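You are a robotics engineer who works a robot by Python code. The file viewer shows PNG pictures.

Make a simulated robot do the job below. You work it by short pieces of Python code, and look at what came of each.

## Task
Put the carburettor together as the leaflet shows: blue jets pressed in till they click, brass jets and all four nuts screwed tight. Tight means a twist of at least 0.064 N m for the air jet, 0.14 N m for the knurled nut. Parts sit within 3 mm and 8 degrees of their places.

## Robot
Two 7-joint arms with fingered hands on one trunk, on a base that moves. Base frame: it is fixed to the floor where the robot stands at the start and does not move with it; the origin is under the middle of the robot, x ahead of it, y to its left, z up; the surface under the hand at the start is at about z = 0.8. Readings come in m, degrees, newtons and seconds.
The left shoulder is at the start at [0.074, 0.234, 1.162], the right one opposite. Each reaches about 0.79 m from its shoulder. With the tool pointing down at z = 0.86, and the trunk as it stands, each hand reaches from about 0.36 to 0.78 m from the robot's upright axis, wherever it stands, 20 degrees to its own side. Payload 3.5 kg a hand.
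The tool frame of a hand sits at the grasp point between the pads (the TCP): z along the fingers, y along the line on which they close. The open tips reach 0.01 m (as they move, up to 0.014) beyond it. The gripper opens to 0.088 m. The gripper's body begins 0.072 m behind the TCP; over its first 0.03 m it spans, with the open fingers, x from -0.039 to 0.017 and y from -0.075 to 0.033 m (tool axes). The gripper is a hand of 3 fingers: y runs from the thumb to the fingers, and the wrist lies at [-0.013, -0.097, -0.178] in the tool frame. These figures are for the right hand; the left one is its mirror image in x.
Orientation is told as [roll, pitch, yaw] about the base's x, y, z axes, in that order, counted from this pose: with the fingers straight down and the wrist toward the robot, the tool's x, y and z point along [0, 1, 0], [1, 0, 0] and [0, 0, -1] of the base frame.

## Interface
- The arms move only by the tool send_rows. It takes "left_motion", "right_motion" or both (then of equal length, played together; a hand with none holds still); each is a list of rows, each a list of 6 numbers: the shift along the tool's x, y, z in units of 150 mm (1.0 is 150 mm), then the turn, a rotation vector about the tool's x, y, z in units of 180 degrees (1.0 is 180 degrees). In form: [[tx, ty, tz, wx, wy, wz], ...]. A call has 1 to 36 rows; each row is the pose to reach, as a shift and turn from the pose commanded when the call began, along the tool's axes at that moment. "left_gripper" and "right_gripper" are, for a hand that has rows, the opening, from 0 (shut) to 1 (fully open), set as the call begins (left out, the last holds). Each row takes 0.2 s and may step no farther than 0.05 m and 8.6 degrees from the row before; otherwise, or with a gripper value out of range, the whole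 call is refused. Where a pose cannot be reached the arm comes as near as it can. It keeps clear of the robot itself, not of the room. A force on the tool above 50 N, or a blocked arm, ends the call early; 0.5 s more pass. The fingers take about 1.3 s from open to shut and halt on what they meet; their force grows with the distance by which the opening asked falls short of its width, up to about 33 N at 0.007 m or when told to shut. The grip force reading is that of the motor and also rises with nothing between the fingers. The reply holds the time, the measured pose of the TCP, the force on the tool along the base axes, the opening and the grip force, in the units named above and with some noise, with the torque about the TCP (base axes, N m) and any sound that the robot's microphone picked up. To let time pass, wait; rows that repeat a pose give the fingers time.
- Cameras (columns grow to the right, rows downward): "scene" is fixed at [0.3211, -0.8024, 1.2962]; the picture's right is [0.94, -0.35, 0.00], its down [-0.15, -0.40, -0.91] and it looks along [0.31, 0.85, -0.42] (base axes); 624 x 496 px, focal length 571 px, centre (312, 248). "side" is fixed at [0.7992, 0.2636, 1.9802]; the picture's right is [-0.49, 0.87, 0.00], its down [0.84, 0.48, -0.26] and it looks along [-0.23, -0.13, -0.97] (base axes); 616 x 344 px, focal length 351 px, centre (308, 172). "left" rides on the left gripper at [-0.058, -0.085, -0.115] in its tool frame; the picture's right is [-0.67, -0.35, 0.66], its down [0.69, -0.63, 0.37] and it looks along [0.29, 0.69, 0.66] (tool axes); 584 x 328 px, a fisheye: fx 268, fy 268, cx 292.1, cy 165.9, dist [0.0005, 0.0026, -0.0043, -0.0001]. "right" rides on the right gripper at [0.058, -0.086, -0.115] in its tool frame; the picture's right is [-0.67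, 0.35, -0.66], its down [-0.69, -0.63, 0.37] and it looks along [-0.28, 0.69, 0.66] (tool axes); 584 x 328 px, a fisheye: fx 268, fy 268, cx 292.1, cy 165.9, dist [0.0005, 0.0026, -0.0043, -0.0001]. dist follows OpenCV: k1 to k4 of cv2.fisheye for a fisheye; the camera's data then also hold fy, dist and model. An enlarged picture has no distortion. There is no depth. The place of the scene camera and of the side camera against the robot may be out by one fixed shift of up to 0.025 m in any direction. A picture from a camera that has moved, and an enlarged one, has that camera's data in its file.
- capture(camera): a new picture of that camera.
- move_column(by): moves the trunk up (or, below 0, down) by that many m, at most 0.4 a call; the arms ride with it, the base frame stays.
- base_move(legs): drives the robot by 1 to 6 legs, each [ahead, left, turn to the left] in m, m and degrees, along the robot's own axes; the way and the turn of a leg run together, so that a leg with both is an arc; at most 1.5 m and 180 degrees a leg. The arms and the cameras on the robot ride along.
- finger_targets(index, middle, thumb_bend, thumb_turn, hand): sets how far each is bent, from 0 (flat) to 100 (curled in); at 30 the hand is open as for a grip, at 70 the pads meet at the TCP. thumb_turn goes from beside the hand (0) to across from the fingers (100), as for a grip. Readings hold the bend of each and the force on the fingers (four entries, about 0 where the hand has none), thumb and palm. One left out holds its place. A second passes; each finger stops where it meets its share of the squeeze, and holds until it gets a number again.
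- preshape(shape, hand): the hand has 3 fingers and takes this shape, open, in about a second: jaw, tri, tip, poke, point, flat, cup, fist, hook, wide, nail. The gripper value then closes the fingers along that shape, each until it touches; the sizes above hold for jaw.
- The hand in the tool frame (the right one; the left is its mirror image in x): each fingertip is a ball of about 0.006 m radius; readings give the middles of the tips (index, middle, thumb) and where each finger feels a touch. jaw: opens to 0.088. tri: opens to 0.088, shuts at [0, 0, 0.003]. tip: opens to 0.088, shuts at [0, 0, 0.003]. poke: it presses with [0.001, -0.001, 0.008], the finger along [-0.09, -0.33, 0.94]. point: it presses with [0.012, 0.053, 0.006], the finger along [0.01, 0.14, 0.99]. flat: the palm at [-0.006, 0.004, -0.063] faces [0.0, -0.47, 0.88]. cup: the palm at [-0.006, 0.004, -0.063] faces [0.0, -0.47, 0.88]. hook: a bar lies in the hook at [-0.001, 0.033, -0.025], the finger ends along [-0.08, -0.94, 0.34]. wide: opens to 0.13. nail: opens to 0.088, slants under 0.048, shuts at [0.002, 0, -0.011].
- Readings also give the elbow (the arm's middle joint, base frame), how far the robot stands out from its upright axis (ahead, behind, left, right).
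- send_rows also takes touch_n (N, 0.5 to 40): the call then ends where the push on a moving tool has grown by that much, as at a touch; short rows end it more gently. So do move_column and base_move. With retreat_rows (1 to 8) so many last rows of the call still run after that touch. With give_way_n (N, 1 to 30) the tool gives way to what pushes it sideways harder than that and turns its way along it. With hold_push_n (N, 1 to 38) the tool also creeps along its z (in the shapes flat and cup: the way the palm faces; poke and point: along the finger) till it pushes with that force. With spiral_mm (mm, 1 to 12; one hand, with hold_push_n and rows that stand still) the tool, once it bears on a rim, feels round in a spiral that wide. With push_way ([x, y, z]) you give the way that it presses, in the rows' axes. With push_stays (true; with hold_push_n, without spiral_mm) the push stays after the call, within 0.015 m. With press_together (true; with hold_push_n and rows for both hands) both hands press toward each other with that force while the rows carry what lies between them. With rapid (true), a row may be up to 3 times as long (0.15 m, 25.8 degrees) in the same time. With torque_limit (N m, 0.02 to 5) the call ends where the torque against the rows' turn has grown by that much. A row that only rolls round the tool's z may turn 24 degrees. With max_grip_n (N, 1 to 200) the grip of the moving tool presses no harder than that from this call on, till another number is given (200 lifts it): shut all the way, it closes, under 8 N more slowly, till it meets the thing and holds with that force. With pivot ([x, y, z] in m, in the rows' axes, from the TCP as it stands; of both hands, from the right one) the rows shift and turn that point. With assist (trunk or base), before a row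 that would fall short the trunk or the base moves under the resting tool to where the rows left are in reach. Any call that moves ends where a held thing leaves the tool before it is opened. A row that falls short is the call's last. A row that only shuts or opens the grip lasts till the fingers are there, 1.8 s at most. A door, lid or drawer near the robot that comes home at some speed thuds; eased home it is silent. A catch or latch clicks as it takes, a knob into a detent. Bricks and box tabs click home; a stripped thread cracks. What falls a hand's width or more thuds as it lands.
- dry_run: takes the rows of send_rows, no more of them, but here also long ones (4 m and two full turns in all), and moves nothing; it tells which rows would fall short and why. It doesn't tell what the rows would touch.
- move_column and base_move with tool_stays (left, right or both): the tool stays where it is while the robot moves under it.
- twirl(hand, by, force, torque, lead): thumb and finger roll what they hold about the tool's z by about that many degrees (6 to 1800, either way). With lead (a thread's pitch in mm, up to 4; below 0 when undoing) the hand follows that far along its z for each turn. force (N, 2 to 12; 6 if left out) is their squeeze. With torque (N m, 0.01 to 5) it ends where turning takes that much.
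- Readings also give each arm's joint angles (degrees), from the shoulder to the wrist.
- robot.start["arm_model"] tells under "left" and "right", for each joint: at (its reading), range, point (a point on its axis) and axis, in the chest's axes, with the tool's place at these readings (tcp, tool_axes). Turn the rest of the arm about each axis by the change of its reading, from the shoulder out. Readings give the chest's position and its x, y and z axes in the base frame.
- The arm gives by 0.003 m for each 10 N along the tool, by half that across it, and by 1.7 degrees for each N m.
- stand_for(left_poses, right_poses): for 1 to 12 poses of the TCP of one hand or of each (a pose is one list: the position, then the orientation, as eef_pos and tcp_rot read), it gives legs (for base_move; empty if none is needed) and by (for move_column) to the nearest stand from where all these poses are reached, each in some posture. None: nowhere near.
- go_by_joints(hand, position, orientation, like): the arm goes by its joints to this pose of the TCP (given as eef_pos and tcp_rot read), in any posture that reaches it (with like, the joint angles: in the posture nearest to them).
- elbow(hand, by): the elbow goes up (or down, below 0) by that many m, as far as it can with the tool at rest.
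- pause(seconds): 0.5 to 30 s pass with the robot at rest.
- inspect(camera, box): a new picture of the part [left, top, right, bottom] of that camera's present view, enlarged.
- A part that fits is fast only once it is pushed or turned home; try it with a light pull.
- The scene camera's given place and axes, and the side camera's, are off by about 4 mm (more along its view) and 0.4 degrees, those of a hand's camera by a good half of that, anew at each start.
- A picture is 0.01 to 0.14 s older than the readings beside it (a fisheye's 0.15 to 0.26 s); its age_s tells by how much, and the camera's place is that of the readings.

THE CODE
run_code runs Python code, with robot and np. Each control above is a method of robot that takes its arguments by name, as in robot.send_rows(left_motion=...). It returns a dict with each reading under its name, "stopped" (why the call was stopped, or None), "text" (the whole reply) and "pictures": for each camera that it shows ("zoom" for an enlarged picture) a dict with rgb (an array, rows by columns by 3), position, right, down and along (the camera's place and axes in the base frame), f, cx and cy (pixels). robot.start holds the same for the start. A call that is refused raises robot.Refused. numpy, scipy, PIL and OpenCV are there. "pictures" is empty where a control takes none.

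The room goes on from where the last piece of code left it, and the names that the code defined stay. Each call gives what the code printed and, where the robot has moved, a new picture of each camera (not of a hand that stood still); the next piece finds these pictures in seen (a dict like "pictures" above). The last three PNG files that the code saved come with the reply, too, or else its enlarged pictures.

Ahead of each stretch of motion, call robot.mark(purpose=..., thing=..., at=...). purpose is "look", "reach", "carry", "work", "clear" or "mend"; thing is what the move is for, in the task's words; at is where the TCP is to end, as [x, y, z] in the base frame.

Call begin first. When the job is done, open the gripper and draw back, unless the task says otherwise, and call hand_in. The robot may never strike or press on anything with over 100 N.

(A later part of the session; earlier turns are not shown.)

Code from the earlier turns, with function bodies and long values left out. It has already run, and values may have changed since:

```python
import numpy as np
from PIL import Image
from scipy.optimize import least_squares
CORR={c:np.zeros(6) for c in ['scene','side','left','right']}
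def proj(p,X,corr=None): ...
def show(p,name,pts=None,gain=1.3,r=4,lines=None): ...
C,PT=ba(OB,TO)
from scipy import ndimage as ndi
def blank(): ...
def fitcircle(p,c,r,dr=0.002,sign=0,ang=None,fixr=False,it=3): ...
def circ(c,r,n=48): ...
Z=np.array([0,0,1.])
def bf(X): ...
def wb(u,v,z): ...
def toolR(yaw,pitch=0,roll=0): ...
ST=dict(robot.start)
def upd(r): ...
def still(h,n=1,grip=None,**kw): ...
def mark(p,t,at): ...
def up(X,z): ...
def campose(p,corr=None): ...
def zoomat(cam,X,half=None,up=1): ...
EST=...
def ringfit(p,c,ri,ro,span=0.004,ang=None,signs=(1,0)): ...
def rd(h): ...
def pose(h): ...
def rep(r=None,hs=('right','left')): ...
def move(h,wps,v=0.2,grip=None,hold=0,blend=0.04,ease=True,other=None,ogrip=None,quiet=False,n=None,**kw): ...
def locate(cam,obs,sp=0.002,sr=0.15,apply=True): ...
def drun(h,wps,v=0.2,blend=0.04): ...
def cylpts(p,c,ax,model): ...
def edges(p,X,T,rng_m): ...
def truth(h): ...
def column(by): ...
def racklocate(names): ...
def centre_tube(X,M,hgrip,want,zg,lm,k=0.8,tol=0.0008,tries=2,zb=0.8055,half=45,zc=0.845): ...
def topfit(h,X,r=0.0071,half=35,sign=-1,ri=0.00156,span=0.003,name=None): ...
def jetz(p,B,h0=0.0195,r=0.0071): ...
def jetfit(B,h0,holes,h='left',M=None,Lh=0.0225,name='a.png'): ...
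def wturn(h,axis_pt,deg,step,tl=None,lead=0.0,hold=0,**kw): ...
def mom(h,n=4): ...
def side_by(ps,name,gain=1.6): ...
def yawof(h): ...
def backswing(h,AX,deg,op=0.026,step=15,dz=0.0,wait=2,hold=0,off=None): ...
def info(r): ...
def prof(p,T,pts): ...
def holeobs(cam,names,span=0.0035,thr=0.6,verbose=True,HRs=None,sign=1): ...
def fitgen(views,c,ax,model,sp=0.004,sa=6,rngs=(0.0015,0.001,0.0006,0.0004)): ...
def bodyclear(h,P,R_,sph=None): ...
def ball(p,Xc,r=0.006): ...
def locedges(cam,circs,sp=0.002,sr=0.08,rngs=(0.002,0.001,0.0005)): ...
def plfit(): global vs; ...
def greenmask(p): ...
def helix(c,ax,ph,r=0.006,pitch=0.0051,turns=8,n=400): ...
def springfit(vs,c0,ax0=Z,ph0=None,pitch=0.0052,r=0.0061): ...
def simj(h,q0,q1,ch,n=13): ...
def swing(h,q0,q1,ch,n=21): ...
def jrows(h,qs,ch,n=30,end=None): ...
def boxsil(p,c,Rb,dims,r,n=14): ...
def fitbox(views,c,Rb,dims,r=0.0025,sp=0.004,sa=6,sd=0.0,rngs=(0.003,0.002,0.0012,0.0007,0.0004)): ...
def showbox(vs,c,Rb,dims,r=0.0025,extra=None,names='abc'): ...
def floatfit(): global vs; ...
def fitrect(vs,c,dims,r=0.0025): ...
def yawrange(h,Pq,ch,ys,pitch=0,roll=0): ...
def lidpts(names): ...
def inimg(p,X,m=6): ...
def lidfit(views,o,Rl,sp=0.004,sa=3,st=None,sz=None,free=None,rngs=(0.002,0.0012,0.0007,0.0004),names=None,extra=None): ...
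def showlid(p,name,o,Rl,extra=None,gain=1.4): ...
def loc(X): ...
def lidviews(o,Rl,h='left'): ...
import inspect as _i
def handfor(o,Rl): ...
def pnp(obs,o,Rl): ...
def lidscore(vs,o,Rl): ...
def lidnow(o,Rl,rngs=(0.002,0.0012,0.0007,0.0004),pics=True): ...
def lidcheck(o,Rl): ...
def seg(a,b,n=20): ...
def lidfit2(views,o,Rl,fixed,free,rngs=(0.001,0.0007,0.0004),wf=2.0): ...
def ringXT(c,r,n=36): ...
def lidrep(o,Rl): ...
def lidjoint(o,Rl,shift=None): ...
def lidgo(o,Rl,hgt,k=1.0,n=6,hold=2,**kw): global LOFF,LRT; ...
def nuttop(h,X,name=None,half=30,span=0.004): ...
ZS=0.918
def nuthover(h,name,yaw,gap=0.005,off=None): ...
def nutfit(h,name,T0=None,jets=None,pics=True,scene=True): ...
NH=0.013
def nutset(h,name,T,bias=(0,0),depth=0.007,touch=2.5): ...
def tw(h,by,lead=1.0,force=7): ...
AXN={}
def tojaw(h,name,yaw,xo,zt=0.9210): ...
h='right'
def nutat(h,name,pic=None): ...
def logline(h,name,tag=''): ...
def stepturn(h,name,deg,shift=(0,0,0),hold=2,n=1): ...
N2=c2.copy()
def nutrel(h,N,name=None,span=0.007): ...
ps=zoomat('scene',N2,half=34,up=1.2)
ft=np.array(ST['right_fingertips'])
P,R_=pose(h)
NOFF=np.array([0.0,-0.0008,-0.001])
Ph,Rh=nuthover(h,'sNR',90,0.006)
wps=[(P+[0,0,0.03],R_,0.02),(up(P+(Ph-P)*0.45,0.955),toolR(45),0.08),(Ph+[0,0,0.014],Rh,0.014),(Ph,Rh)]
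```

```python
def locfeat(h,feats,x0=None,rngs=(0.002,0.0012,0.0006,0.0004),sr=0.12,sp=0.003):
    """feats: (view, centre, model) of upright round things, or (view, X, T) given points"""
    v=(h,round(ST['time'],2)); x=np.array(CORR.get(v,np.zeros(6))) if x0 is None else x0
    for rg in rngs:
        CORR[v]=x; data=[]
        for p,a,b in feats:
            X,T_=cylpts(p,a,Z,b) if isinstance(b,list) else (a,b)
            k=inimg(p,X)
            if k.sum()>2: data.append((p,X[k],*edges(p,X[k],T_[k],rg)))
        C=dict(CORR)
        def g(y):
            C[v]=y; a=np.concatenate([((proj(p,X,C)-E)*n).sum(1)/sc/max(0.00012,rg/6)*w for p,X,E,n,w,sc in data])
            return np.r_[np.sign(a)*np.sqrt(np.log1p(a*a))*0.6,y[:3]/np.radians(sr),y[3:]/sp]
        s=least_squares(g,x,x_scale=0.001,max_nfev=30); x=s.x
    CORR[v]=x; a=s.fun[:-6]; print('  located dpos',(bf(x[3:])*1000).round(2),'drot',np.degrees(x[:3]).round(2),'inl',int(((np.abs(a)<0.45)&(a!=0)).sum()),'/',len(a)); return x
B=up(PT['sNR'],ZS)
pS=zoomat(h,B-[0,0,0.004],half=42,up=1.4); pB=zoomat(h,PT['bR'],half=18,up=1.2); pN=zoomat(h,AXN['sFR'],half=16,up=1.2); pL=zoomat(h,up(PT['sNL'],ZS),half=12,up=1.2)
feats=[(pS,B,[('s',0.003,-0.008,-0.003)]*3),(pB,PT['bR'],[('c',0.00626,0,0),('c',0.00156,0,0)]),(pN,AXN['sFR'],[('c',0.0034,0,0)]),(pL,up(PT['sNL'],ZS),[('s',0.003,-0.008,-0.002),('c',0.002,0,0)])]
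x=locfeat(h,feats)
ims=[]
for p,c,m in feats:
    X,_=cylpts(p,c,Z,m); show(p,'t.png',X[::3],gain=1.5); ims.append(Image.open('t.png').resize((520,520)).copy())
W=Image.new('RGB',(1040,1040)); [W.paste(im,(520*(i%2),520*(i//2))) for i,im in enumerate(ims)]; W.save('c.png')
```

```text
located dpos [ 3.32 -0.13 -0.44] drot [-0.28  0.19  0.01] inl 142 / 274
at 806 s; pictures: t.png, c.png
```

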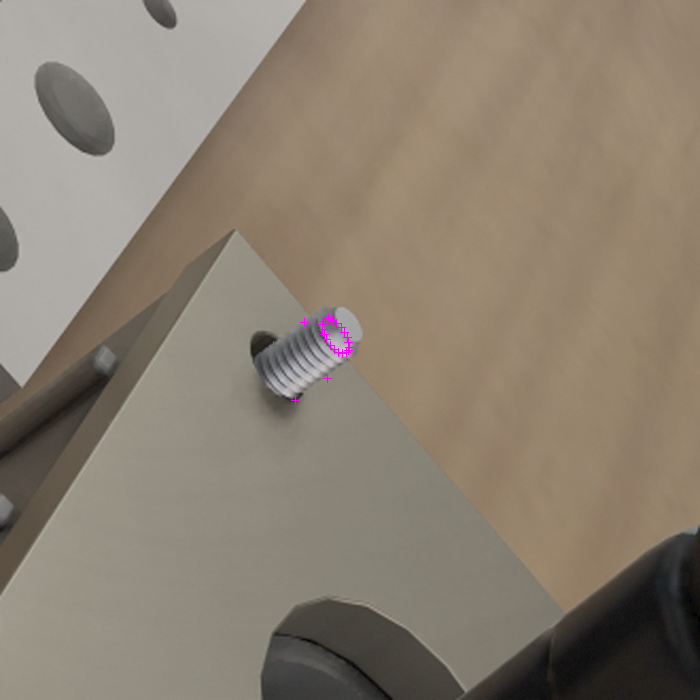

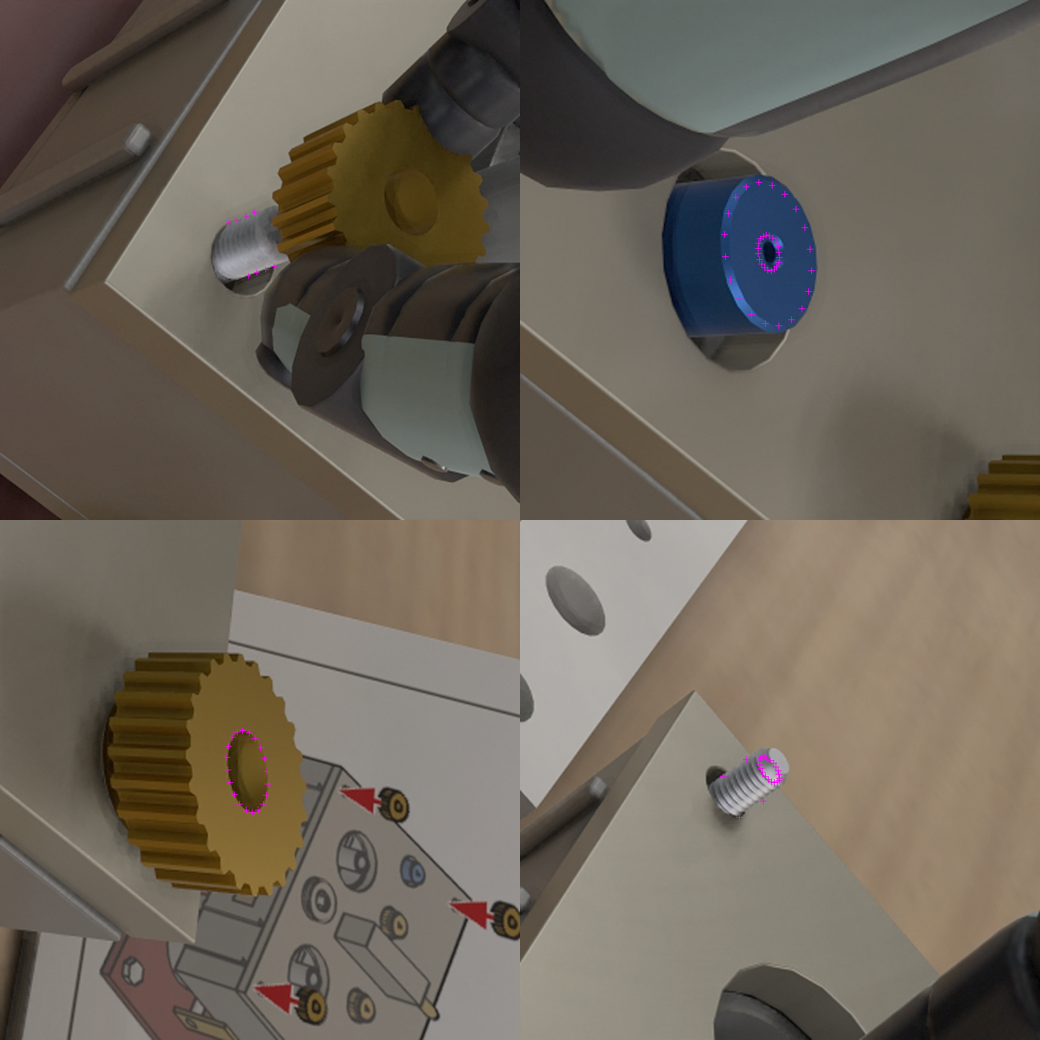

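```python
ZS=0.9183
PT['tNL']=up(PT['sNL'],ZS); PT['nFR']=AXN['sFR']
o={'bR':(pB,*proj(pB,PT['bR'])),'nFR':(pN,*proj(pN,PT['nFR'])),'tNL':(pL,348,325)}
x=locate(h,o,sr=0.1,sp=0.004)
B=up(PT['sNR'],ZS)
feats=[(pS,B,[('s',0.003,-0.008,-0.003)]*3),(pB,PT['bR'],[('c',0.00626,0,0),('c',0.00156,0,0)]),(pN,AXN['sFR'],[('c',0.0034,0,0)]),(pL,PT['tNL'],[('s',0.003,-0.008,-0.002),('c',0.002,0,0)])]
x=locfeat(h,feats,rngs=(0.0005,0.0004))
def nutfit2(h,name,T0=None,pics=True,scene=True):
    B=up(PT[name],ZS); P=truth(h); R_=pose(h)[1]; T0=P+R_@NOFF if T0 is None else T0
    pz=zoomat(h,T0-[0,0,0.008],half=42,up=1.4); ps=zoomat('scene',T0-[0,0,0.01],half=24,up=1.3)
    c_,s=ringfit(pz,T0,0.0097,0.0034,span=0.003,signs=(0,0)); T1,r1,e=fitcircle(pz,c_,0.0034,dr=0.0006,sign=0)
    C=campose(pz)[1]; d=(T1-C)/(C[2]-T1[2])
    MS=[('s',0.0101,-0.009,-0.001),('s',0.006,-0.0125,-0.0105),('c',0.006,-NH+0.0003,1,80),('c',0.0098,0,-1,85),('c',0.0034,0,0)]; sc=[]
    for dz in np.arange(-0.003,0.0041,0.0002):
        X,T=cylpts(ps,T1+d*dz,Z,MS); E,n,w,s=edges(ps,X,T,0.0003); sc.append(((w*np.exp(-(((E-proj(ps,X))*n).sum(1)/s/0.00015)**2)).sum(),dz))
    sc=np.array(sc); k=ndi.gaussian_filter1d(sc[:,0],0.8).argmax(); dz=sc[k,1] if scene else 0; T=T1+d*dz
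    print('  hole r',round(r1*1000,2),'dz',round(dz*1000,1),'score',sc[k,0].round(1),'median',np.median(sc[:,0]).round(1),'| top-stud',(bf(T-B)*1000).round(2),'bottom gap',round((T[2]-NH-ZS)*1000,1),'in tool',((T-P)@R_*1000).round(1))
    if pics:
        ls=[circ(T,0.0101),circ(T,0.0034),circ(T-[0,0,0.009],0.0101),circ(T-[0,0,NH],0.006),circ(B,0.002),circ(B-[0,0,0.008],0.003)]
        show(pz,'a.png',np.array([T]),lines=ls,gain=1.6); show(ps,'b.png',np.array([T]),lines=ls,gain=1.7)
    return T
T=nutfit2(h,'sNR')
```

```text
locate right dpos(bench) [ 3.51  0.08 -1.03] drot [ 0.08 -0.02 -0.  ] res mm 0.09
  located dpos [ 3.15 -0.02 -1.68] drot [-0.12 -0.35  0.08] inl 241 / 274
  hole r 3.34 dz 0.4 score 65.8 median 37.3 | top-stud [ 2.95  1.14 16.62] bottom gap 3.6 in tool [ 0.2  0.4 -0.6]
at 806 s; pictures: a.png, b.png
```

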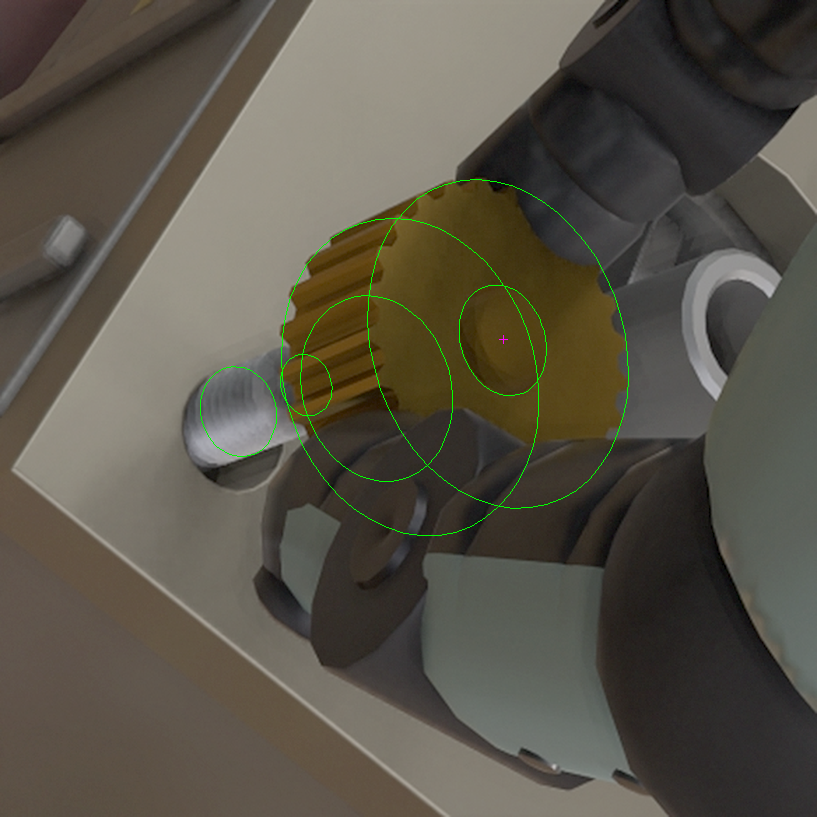

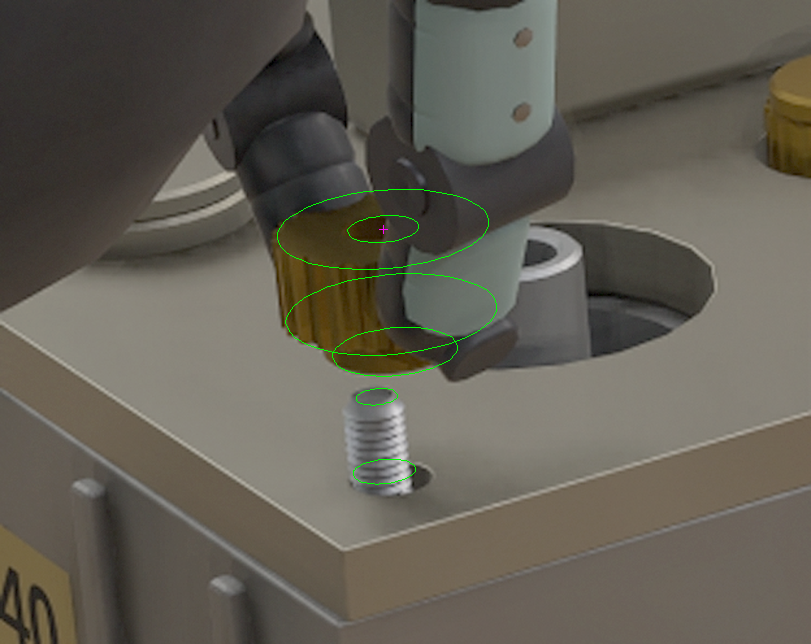

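```python
def nutset(h,name,T,bias=(0,0),depth=0.0062,touch=3.5):
    B=up(PT[name],ZS); P=truth(h); R_=pose(h)[1]; EST[h]=(P,R_); z0=ST[h+'_eef_pos'][2]
    d=(B-T)*[1,1,0]+wb(bias[0],bias[1],0)/1000; gap=T[2]-NH-ZS
    Pb=P+d+[0,0,-gap-depth]; mark('carry','knurled nut',Pb)
    r=move(h,[(P+d+[0,0,-max(0.0005,gap-0.0025)],R_,0.0008),(Pb,R_)],n=12,hold=2,touch_n=touch,quiet=True)
    if r['stopped']: EST[h]=(up(P+d,P[2]+ST[h+'_eef_pos'][2]-z0),R_)
    else: rep(r,(h,))
    print('  went down',round((z0-ST[h+'_eef_pos'][2])*1000,1),'gap was',round(gap*1000,1))
    return r
def locNR(h='right'):
    pS=zoomat(h,B-[0,0,0.004],half=42,up=1.4); pB=zoomat(h,PT['bR'],half=18,up=1.2); pN=zoomat(h,AXN['sFR'],half=16,up=1.2); pL=zoomat(h,PT['tNL'],half=12,up=1.2)
    o=holeobs(h,['bR'],span=0.005,verbose=False)
    c_,s=ringfit(pN,PT['nFR'],0.0097,0.0034,span=0.004,signs=(0,0)); c_,r_,e=fitcircle(pN,c_,0.0034,dr=0.0006,sign=0); o['nFR']=(pN,*proj(pN,c_))
    c_,s=ringfit(pL,PT['tNL'],0.002,0.002,span=0.004,signs=(-1,-1)); o['tNL']=(pL,*proj(pL,c_))
    show(pL,'c.png',np.array([c_]),lines=[circ(c_,0.002)],gain=1.3)
    return locate(h,o,sr=0.08,sp=0.004)
r=nutset(h,'sNR',T,bias=(0.25,-0.05))
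r=upd(robot.pause(seconds=0.5)); rep(r,(h,))
x=locNR(); T=nutfit2(h,'sNR')
```

```text
> right_mean force: [-0.61, 1.34, -0.48]
  > right_touch: [[-0.0006, 0.0089, 0.0027], -, [-0.0004, -0.01, 0.0018]]
  > stops so far: 1
R t=809.3 est [ 0.417  -0.0879  0.9245] rd-est [-1.2  1.  -1. ] [ 0.1 -0.2 -0.2] F [-1.0, 0.8, -1.1] M [0.0, 0.01, 0.01] open 0.0149 gf 9.2 ff [8.4, 0.0, 0.0, 0.0, 7.2, 0.1] q [ 59  74 -52 112 129 -71 -26] elz 1.12
  went down 10.2 gap was 3.6
  > right_mean force: [-0.69, 1.08, -1.05]
  > right_touch: [[-0.0002, 0.0085, 0.0024], -, [0.0002, -0.0104, 0.0018]]
  > stops so far: 1
R t=809.8 est [ 0.417  -0.0879  0.9245] rd-est [-1.3  1.  -0.9] [ 0.1 -0.2 -0.2] F [-0.2, 0.6, -0.8] M [0.04, 0.05, 0.0] open 0.0149 gf 9.1 ff [8.1, 0.0, 0.0, 0.1, 7.2, 0.0] q [ 59  74 -52 112 129 -71 -26] elz 1.12
  locate right dpos(bench) [0.33 0.55 0.69] drot [ 0.03 -0.1   0.07] res mm 0.31
  hole r 3.35 dz -0.2 score 62.6 median 36.7 | top-stud [ 0.14 -0.05  8.09] bottom gap -4.9 in tool [ 0.6 -0.2 -1.2]
at 810 s; pictures: scene, right, side, c.png, a.png, b.png
```

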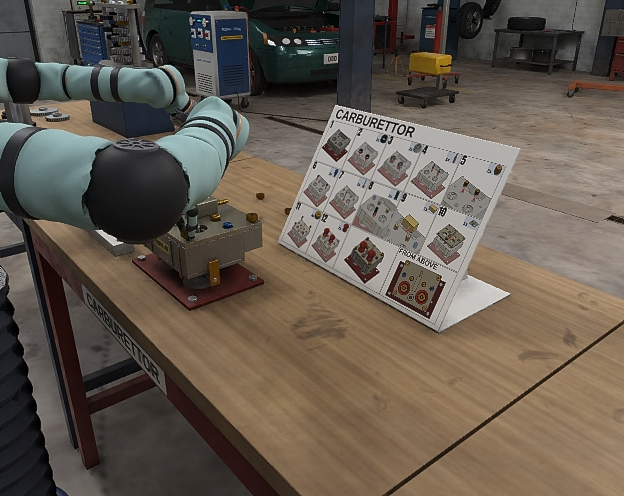

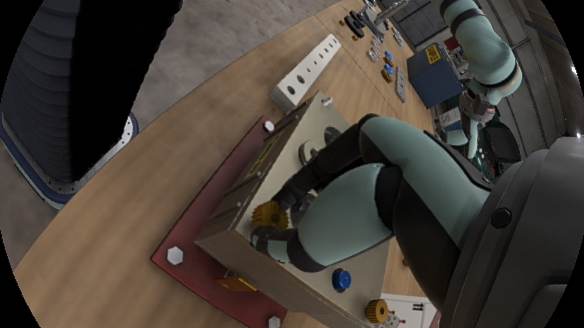

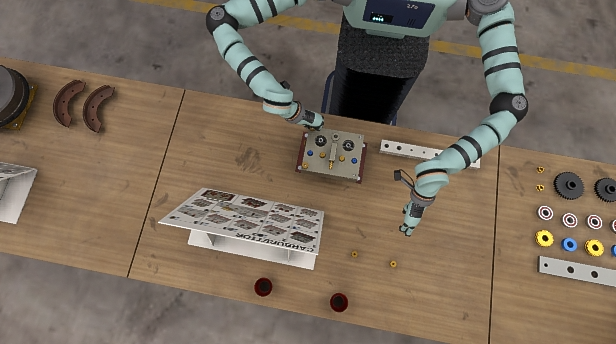

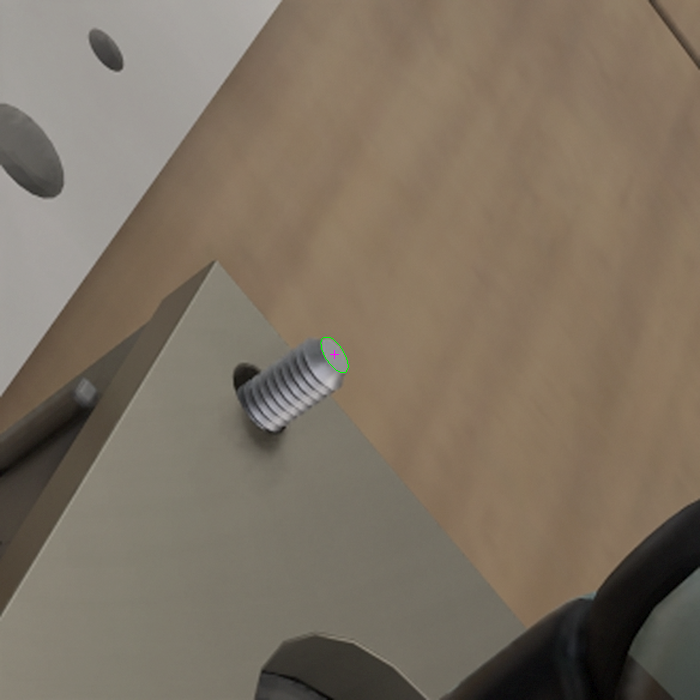

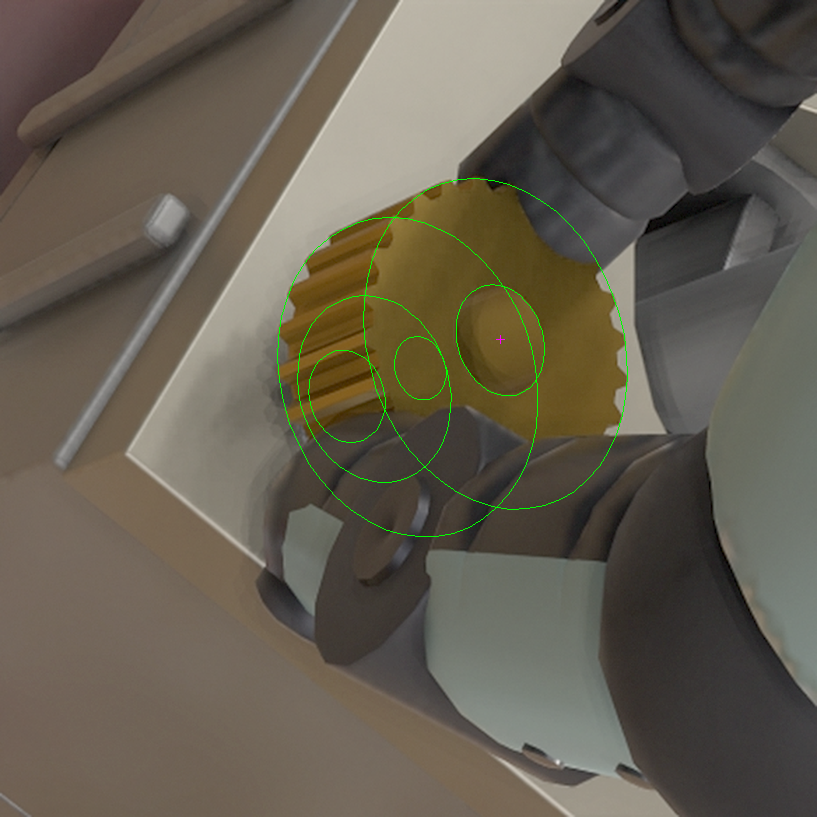

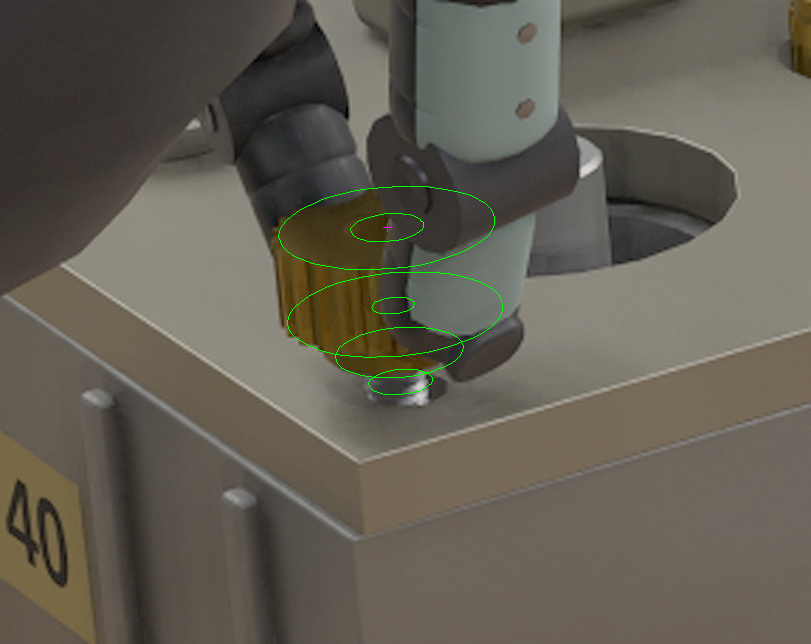

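```python
EST[h]=(truth(h),pose(h)[1]); mark('work','knurled nut 2',pose(h)[0]-[0,0,0.004])
r=tw(h,1060,lead=0.9); info(r)
x=locNR(); T=nutfit2(h,'sNR',T0=T-[0,0,0.0033])
```

```text
> stops so far: 1
  > fingers rolled: 1057.0
  > strokes: 26
R t=861.4 est [ 0.4183 -0.0874  0.9243] rd-est [-1.7  0.5 -1.6] [ 0.1 -0.2 -0.2] F [-0.1, 0.2, 0.8] M [0.04, -0.04, 0.0] open 0.0227 gf 0.0 ff [0.0, 0.0, 0.1, 0.1, 0.1, 0.0] q [ 59  74 -52 112 129 -71 -27] elz 1.12
  hand moved [ 0.9 -0.  -0.9] [[0.0033, 0.0157, 0.003], [-0.0072, -0.0021, -0.0439], [-0.003, -0.0177, 0.0022]]
{'stopped': None, 'time': 861.4, 'fingers rolled': 1057.0, 'strokes': 26}
  locate right dpos(bench) [-1.12 -0.15 -1.15] drot [ 0.05 -0.11  0.05] res mm 0.29
  hole r 3.38 dz -0.2 score 78.2 median 44.4 | top-stud [ 0.03 -0.08  4.99] bottom gap -8.0 in tool [ 0.6 -0.1 -0.2]
at 861 s; pictures: scene, right, side, c.png, a.png, b.png
```

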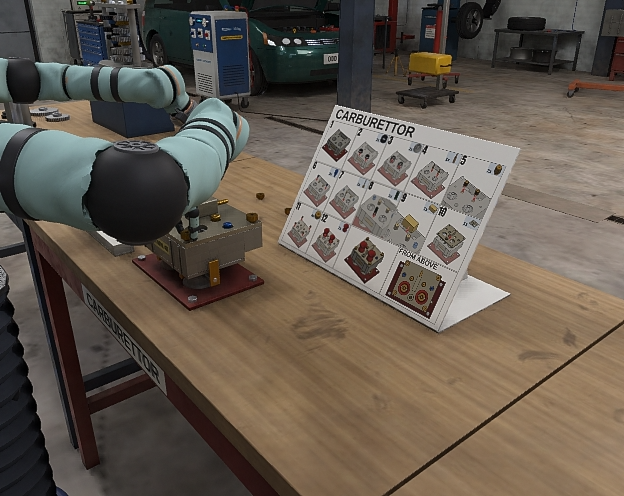

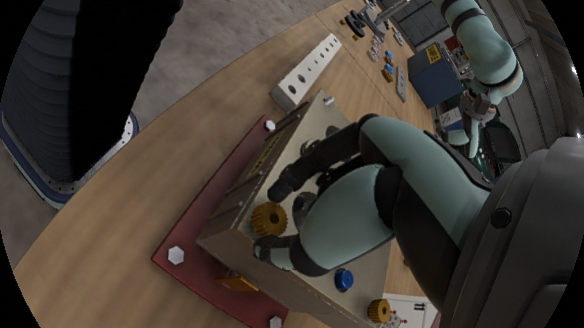

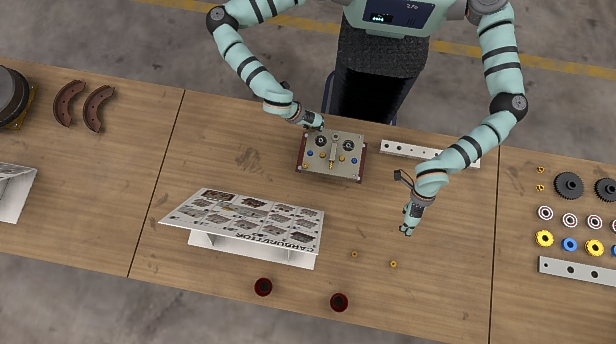

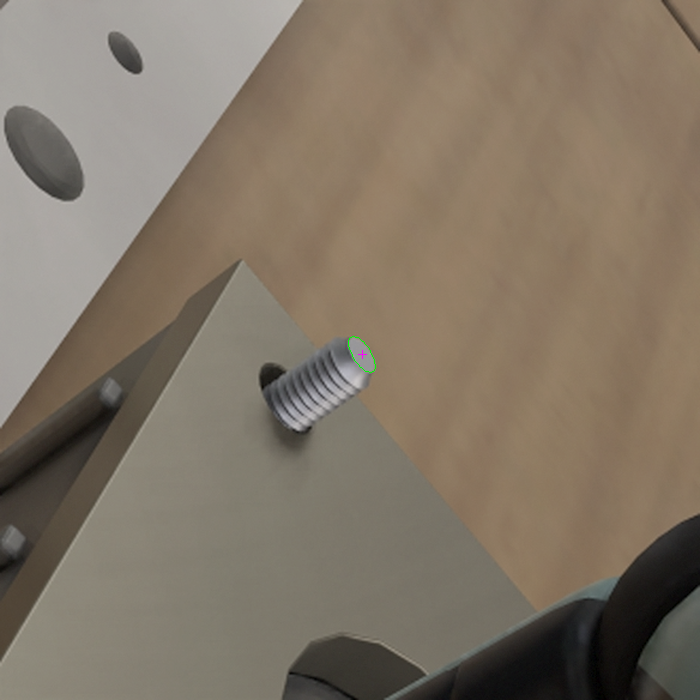

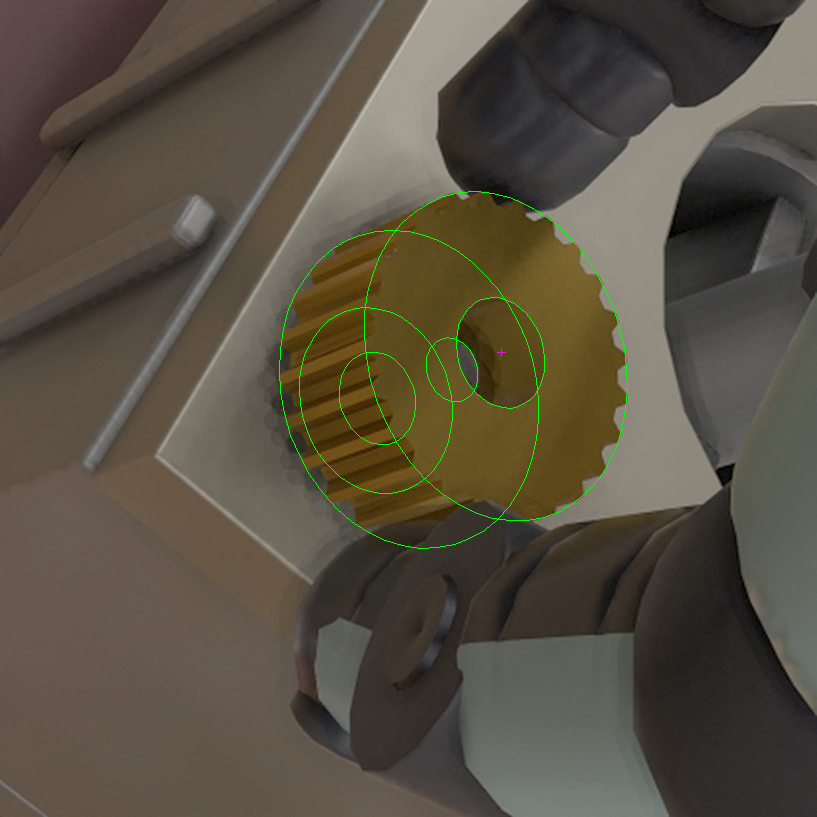

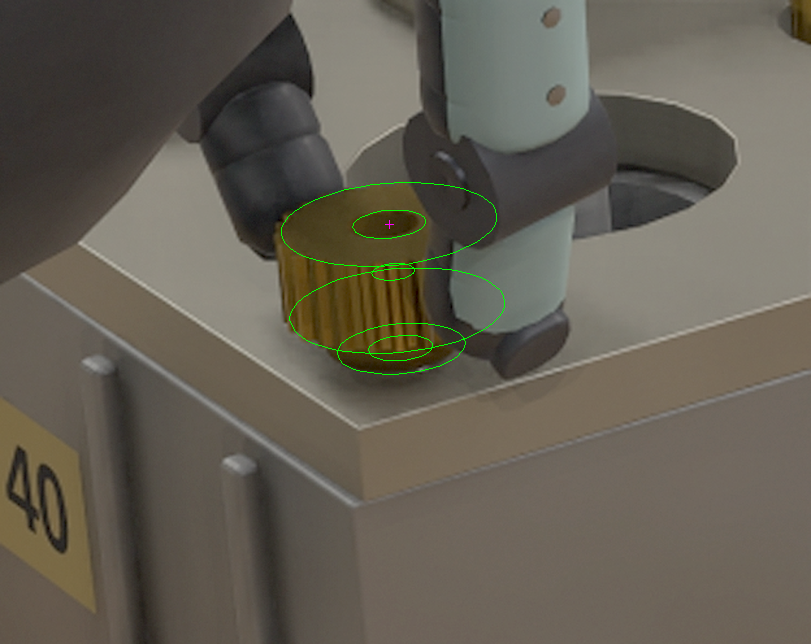

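```python
def tws(h,by=540,lead=1.5):
    EST[h]=(truth(h),pose(h)[1]); P,R_=pose(h); p0=np.array(ST[h+'_eef_pos'])
    r=upd(robot.twirl(hand=h,by=by,force=10,torque=0.045,lead=lead)); dp=np.array(ST[h+'_eef_pos'])-p0
    EST[h]=(P+dp,R_); rep(r,(h,)); print((bf(dp)*1000).round(1)); return r
r=tws(h)
x=locNR(); T=nutfit2(h,'sNR',T0=T-[0,0,0.001])
```

```text
STOPPED: the twist at the wrist rose to the torque asked for
  > right_mean force: [0.4, -0.36, 0.1]
  > stops so far: 1
  > fingers rolled: 316.0
  > strokes: 8
  > stopped: the twist at the wrist rose to the torque asked for
R t=880.2 est [ 0.4163 -0.0873  0.9221] rd-est [-0.6  0.6 -0.4] [ 0.1 -0.2 -0.2] F [0.4, -0.2, 0.2] M [0.01, -0.01, -0.02] open 0.0262 gf 0.0 ff [0.1, 0.1, 0.1, 0.0, 0.0, 0.0] q [ 59  74 -52 112 129 -71 -27] elz 1.12
[-0.9  0.2 -1. ]
  locate right dpos(bench) [ 0.44 -0.09 -0.11] drot [ 0.04 -0.11  0.06] res mm 0.3
  hole r 3.35 dz -0.2 score 75.5 median 36.3 | top-stud [ 0.01 -0.1   4.19] bottom gap -8.8 in tool [ 0.2 -0.2 -0.5]
at 880 s; pictures: scene, right, side, c.png, a.png, b.png
```

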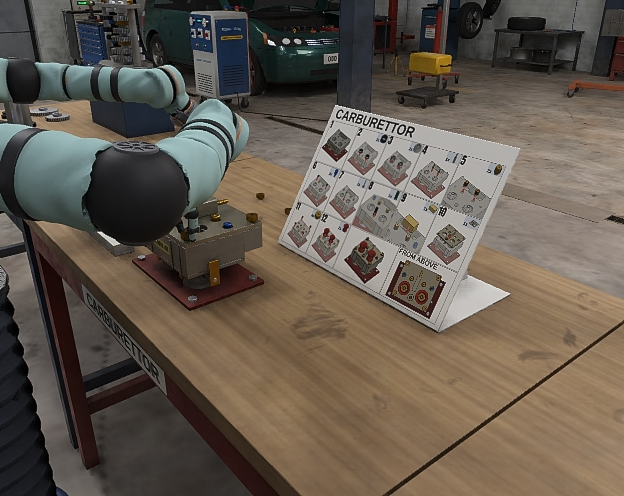

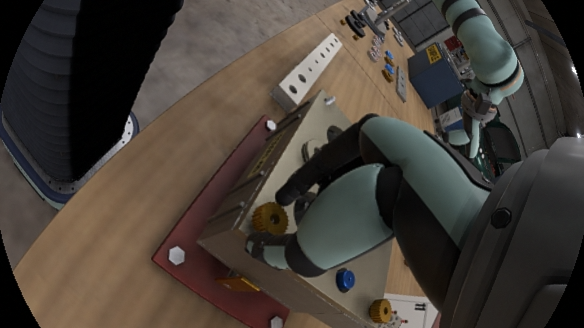

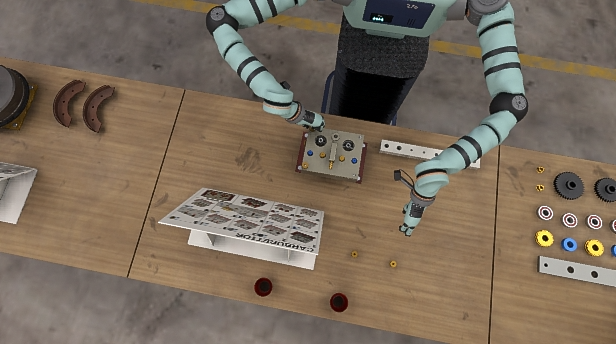

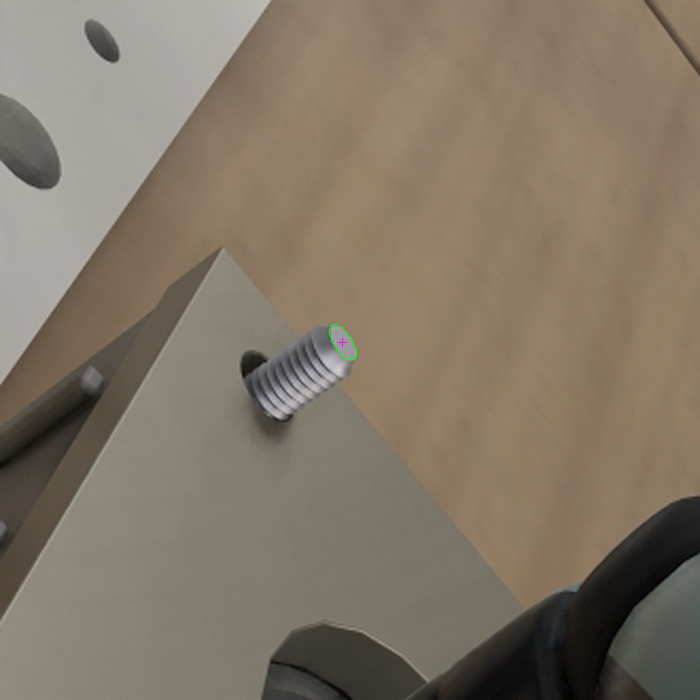

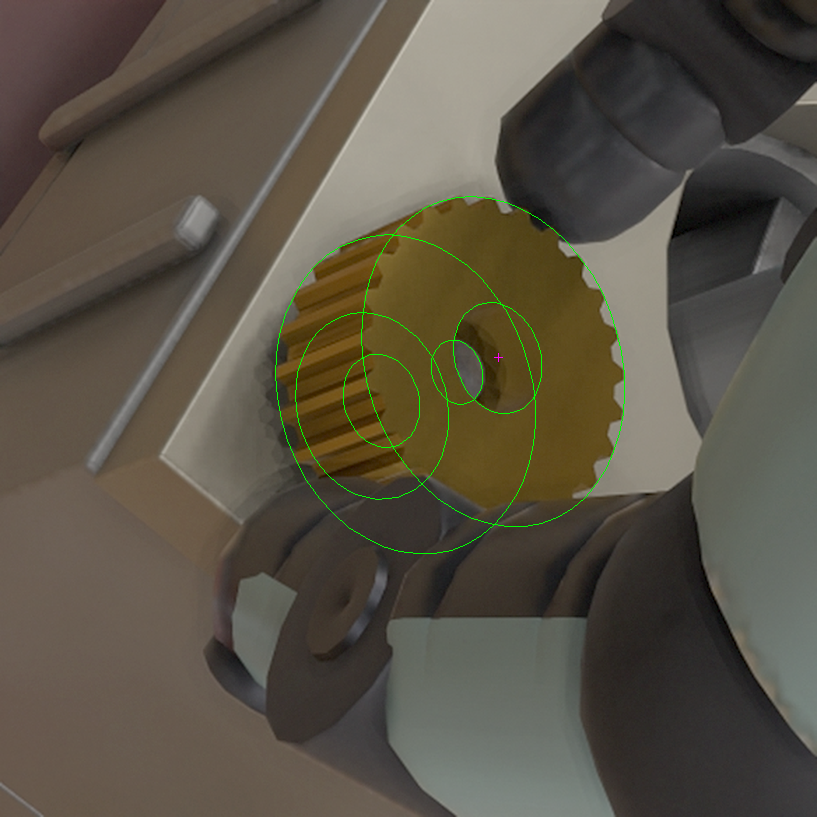

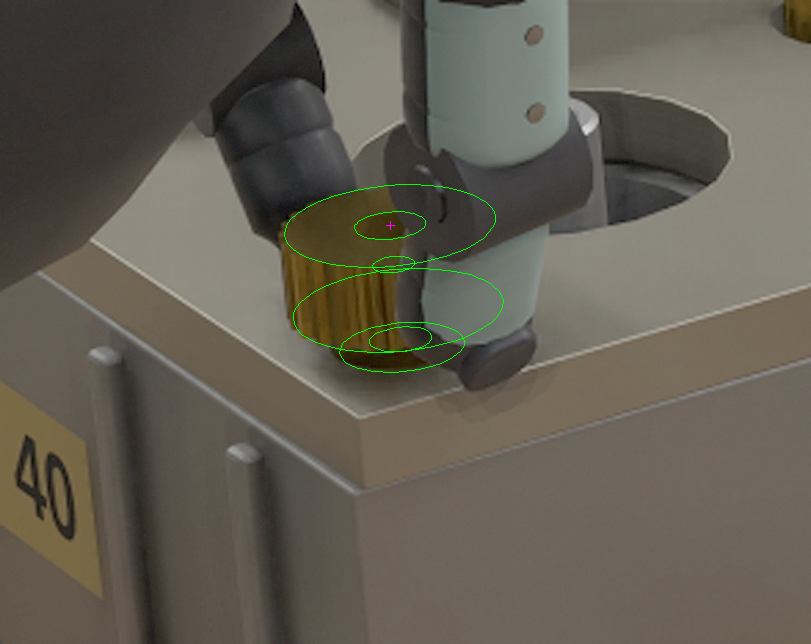

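```python
AXN['sNR']=T.copy()
def tojaw(h,name,yaw,xo,yo=0.0,zt=0.9206):
    P=truth(h); R_=pose(h)[1]; EST[h]=(P,R_); Rn=toolR(yaw)
    Pg=up(AXN[name],zt)-Rn@np.array([xo,yo,0])
    mark('reach','knurled nut',Pg)
    move(h,[(up(Pg,P[2]+0.018),Rn)],n=4,quiet=True)
    upd(robot.preshape(shape='jaw',hand=h))
    P,R_=pose(h)
    return move(h,[(P-[0,0,0.002],Rn,0.001),(Pg,Rn)],n=7,grip=0.032,hold=3,max_grip_n=200)
def nutat2(h,name,pic='a.png'):
    P=truth(h); R_=pose(h)[1]; T0=AXN[name]; pz=zoomat(h,T0-[0,0,0.004],half=36,up=1.3)
    c_,s=ringfit(pz,T0,0.0097,0.0034,span=0.003,signs=(0,0)); T1,r1,e=fitcircle(pz,c_,0.0034,dr=0.0006,sign=0)
    print('  nut-axis',(bf(T1-T0)*1000).round(2),'in tool',((T1-P)@R_*1000).round(1))
    if pic: show(pz,pic,np.array([T1]),lines=[circ(T1,0.0101)],gain=1.6)
    return T1
r=tojaw(h,'sNR',92,-0.0005)
x=locNR(); T1=nutat2(h,'sNR')
```

```text
> right_mean force: [0.0, 0.16, 0.02]
  > stops so far: 1
R t=884.5 est [ 0.4161 -0.0876  0.9206] rd-est [-0.8 -0.3  0.1] [ 0.1 -0.1 -0.3] F [-0.7, 0.5, 0.5] M [-0.02, -0.01, -0.01] open 0.0309 gf 0.0 ff [0.0, 0.0, 0.0, 0.0, 0.0, 0.1] q [ 59  74 -51 111 130 -72 -29] elz 1.11
  locate right dpos(bench) [ 0.32 -0.89 -0.16] drot [-0.04 -0.03  0.23] res mm 0.37
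  nut-axis [ 0.08 -0.06  0.  ] in tool [-0.3  0.8 -2. ]
at 884 s; pictures: scene, right, side, c.png, a.png
```

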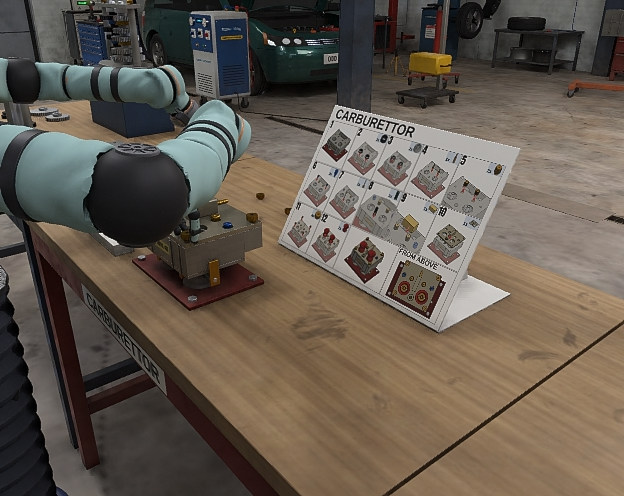

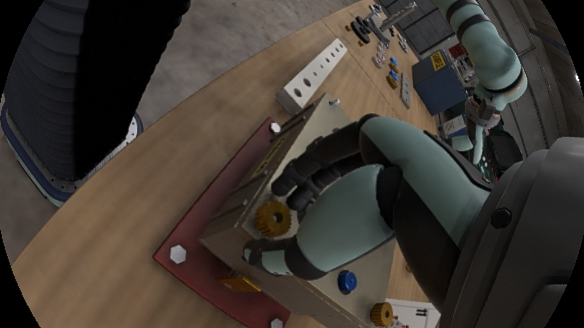

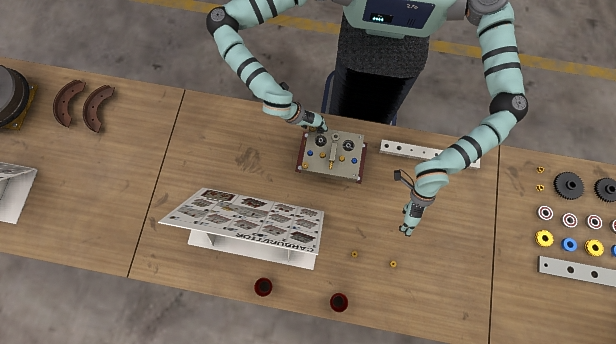

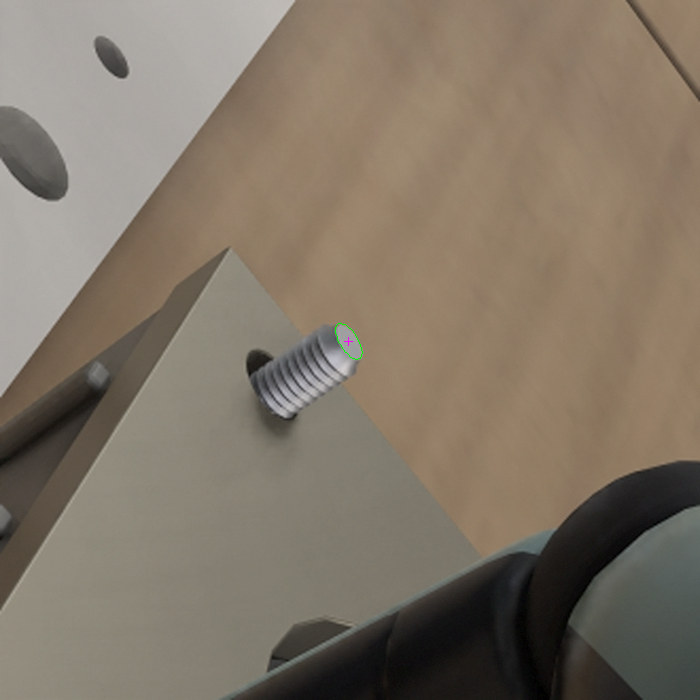

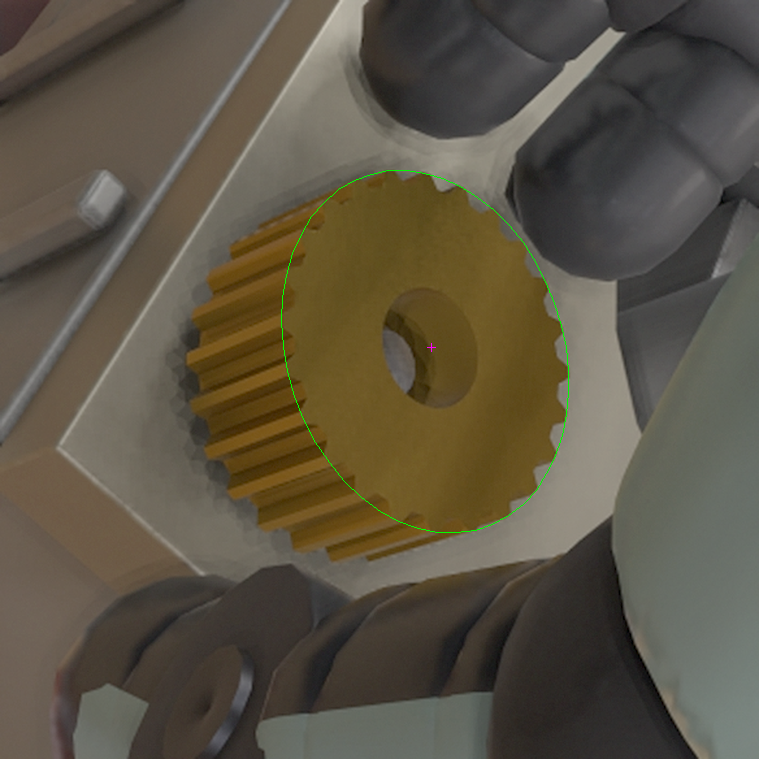

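```python
def tighten(h,name,steps,F=np.zeros(3),goal=0.175):
    Mz=0
    for i in range(steps):
        sh=np.clip(F*[1,1,0]*0.00014,-0.0008,0.0008)
        r=stepturn(h,name,3.5 if Mz<0.1 else 2.5,shift=sh); F,Mz=logline(h,name)
        if r['stopped'] or 'heard' in r or Mz>goal or abs(F[0])>8: break
    return F,Mz
EST[h]=(truth(h),pose(h)[1]); AXN['sNR']=T1.copy()
mark('work','knurled nut 2',pose(h)[0])
r=still(h,3,grip=0.0,max_grip_n=200); F,Mz=logline(h,'sNR','shut')
F,Mz=tighten(h,'sNR',6,F); blank()
```

```text
> right_mean force: [-2.58, -0.43, 0.13]
  > right_touch: [[0.0028, 0.0039, 0.0011], [-0.0113, 0.0076, 0.0031], [0.002, -0.0049, 0.001]]
  > stops so far: 1
R t=886.5 est [ 0.4164 -0.0885  0.9204] rd-est [-5.1  1.2 -1.2] [ 0.2  0.1 -0.2] F [-11.1, -4.6, 0.5] M [0.08, 0.02, 0.09] open 0.0074 gf 33.5 ff [20.5, 14.2, 0.1, 0.1, 26.3, 0.1] q [ 58  74 -52 112 130 -72 -29] elz 1.11
shut yaw 92.0 rdyaw 91.8 nut [-5.3 -0.6 -3.3] Ft [ 2.6  0.5 -0.1] Mz 0.09 ff [20.5, 14.2, 26.3] tips [[5.6, 5.8], [-13.5, 10.4], [3.6, -8.4]]
 yaw 88.5 rdyaw 88.8 nut [-7.1 -0.7 -2.5] Ft [16.4 -1.4  0.3] Mz 0.12 ff [14.2, 14.3, 25.3] tips [[4.6, 3.0], [-7.1, 13.0], [2.6, -8.8]]
at 888 s; pictures: scene, right, side, z.png
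```

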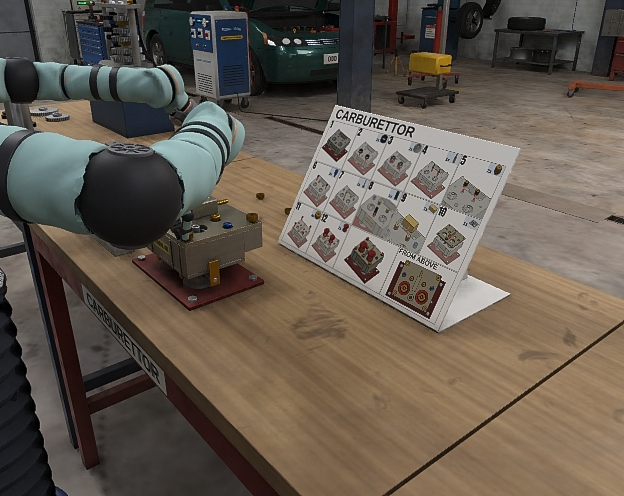

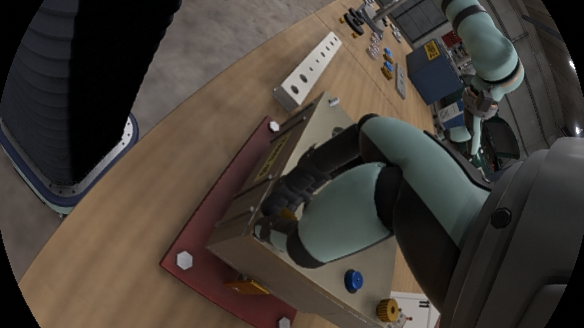

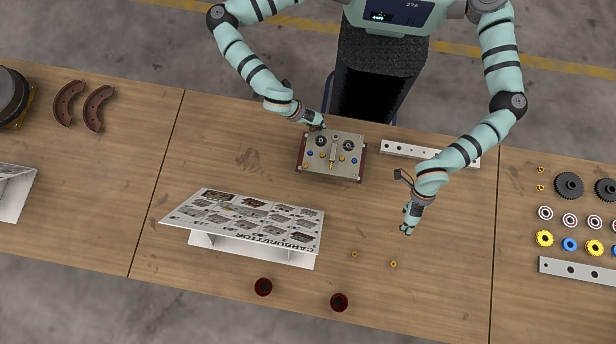

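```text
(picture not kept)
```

```python
mark('mend','knurled nut 2',pose(h)[0])
r=still(h,3,grip=0.030,max_grip_n=200); logline(h,'sNR','open')
x=locNR(); T1=nutat2(h,'sNR')
```

```text
> right_mean force: [-1.31, 3.04, -0.25]
  > stops so far: 1
R t=890.1 est [ 0.416  -0.0884  0.9204] rd-est [-7.3  2.7 -1.5] [0.1 0.6 0.7] F [-0.5, 0.3, -0.1] M [0.01, 0.01, 0.02] open 0.0303 gf 0.0 ff [0.0, 0.0, 0.1, 0.0, 0.0, 0.0] q [ 58  75 -51 114 128 -70 -26] elz 1.11
open yaw 88.5 rdyaw 89.2 nut [-8.  -1.7 -3.6] Ft [0.3 3.3 0.2] Mz 0.02 ff [0.0, 0.0, 0.0] tips [[5.2, 20.1], [-8.5, 20.8], [0.3, -22.2]]
  locate right dpos(bench) [ 4.58  1.55 -0.89] drot [ 0.38 -0.19 -0.15] res mm 0.1
  nut-axis [ 0.72 -3.61  0.  ] in tool [ 3.1 -4.5 -2.9]
at 890 s; pictures: scene, right, side, c.png, a.png
```

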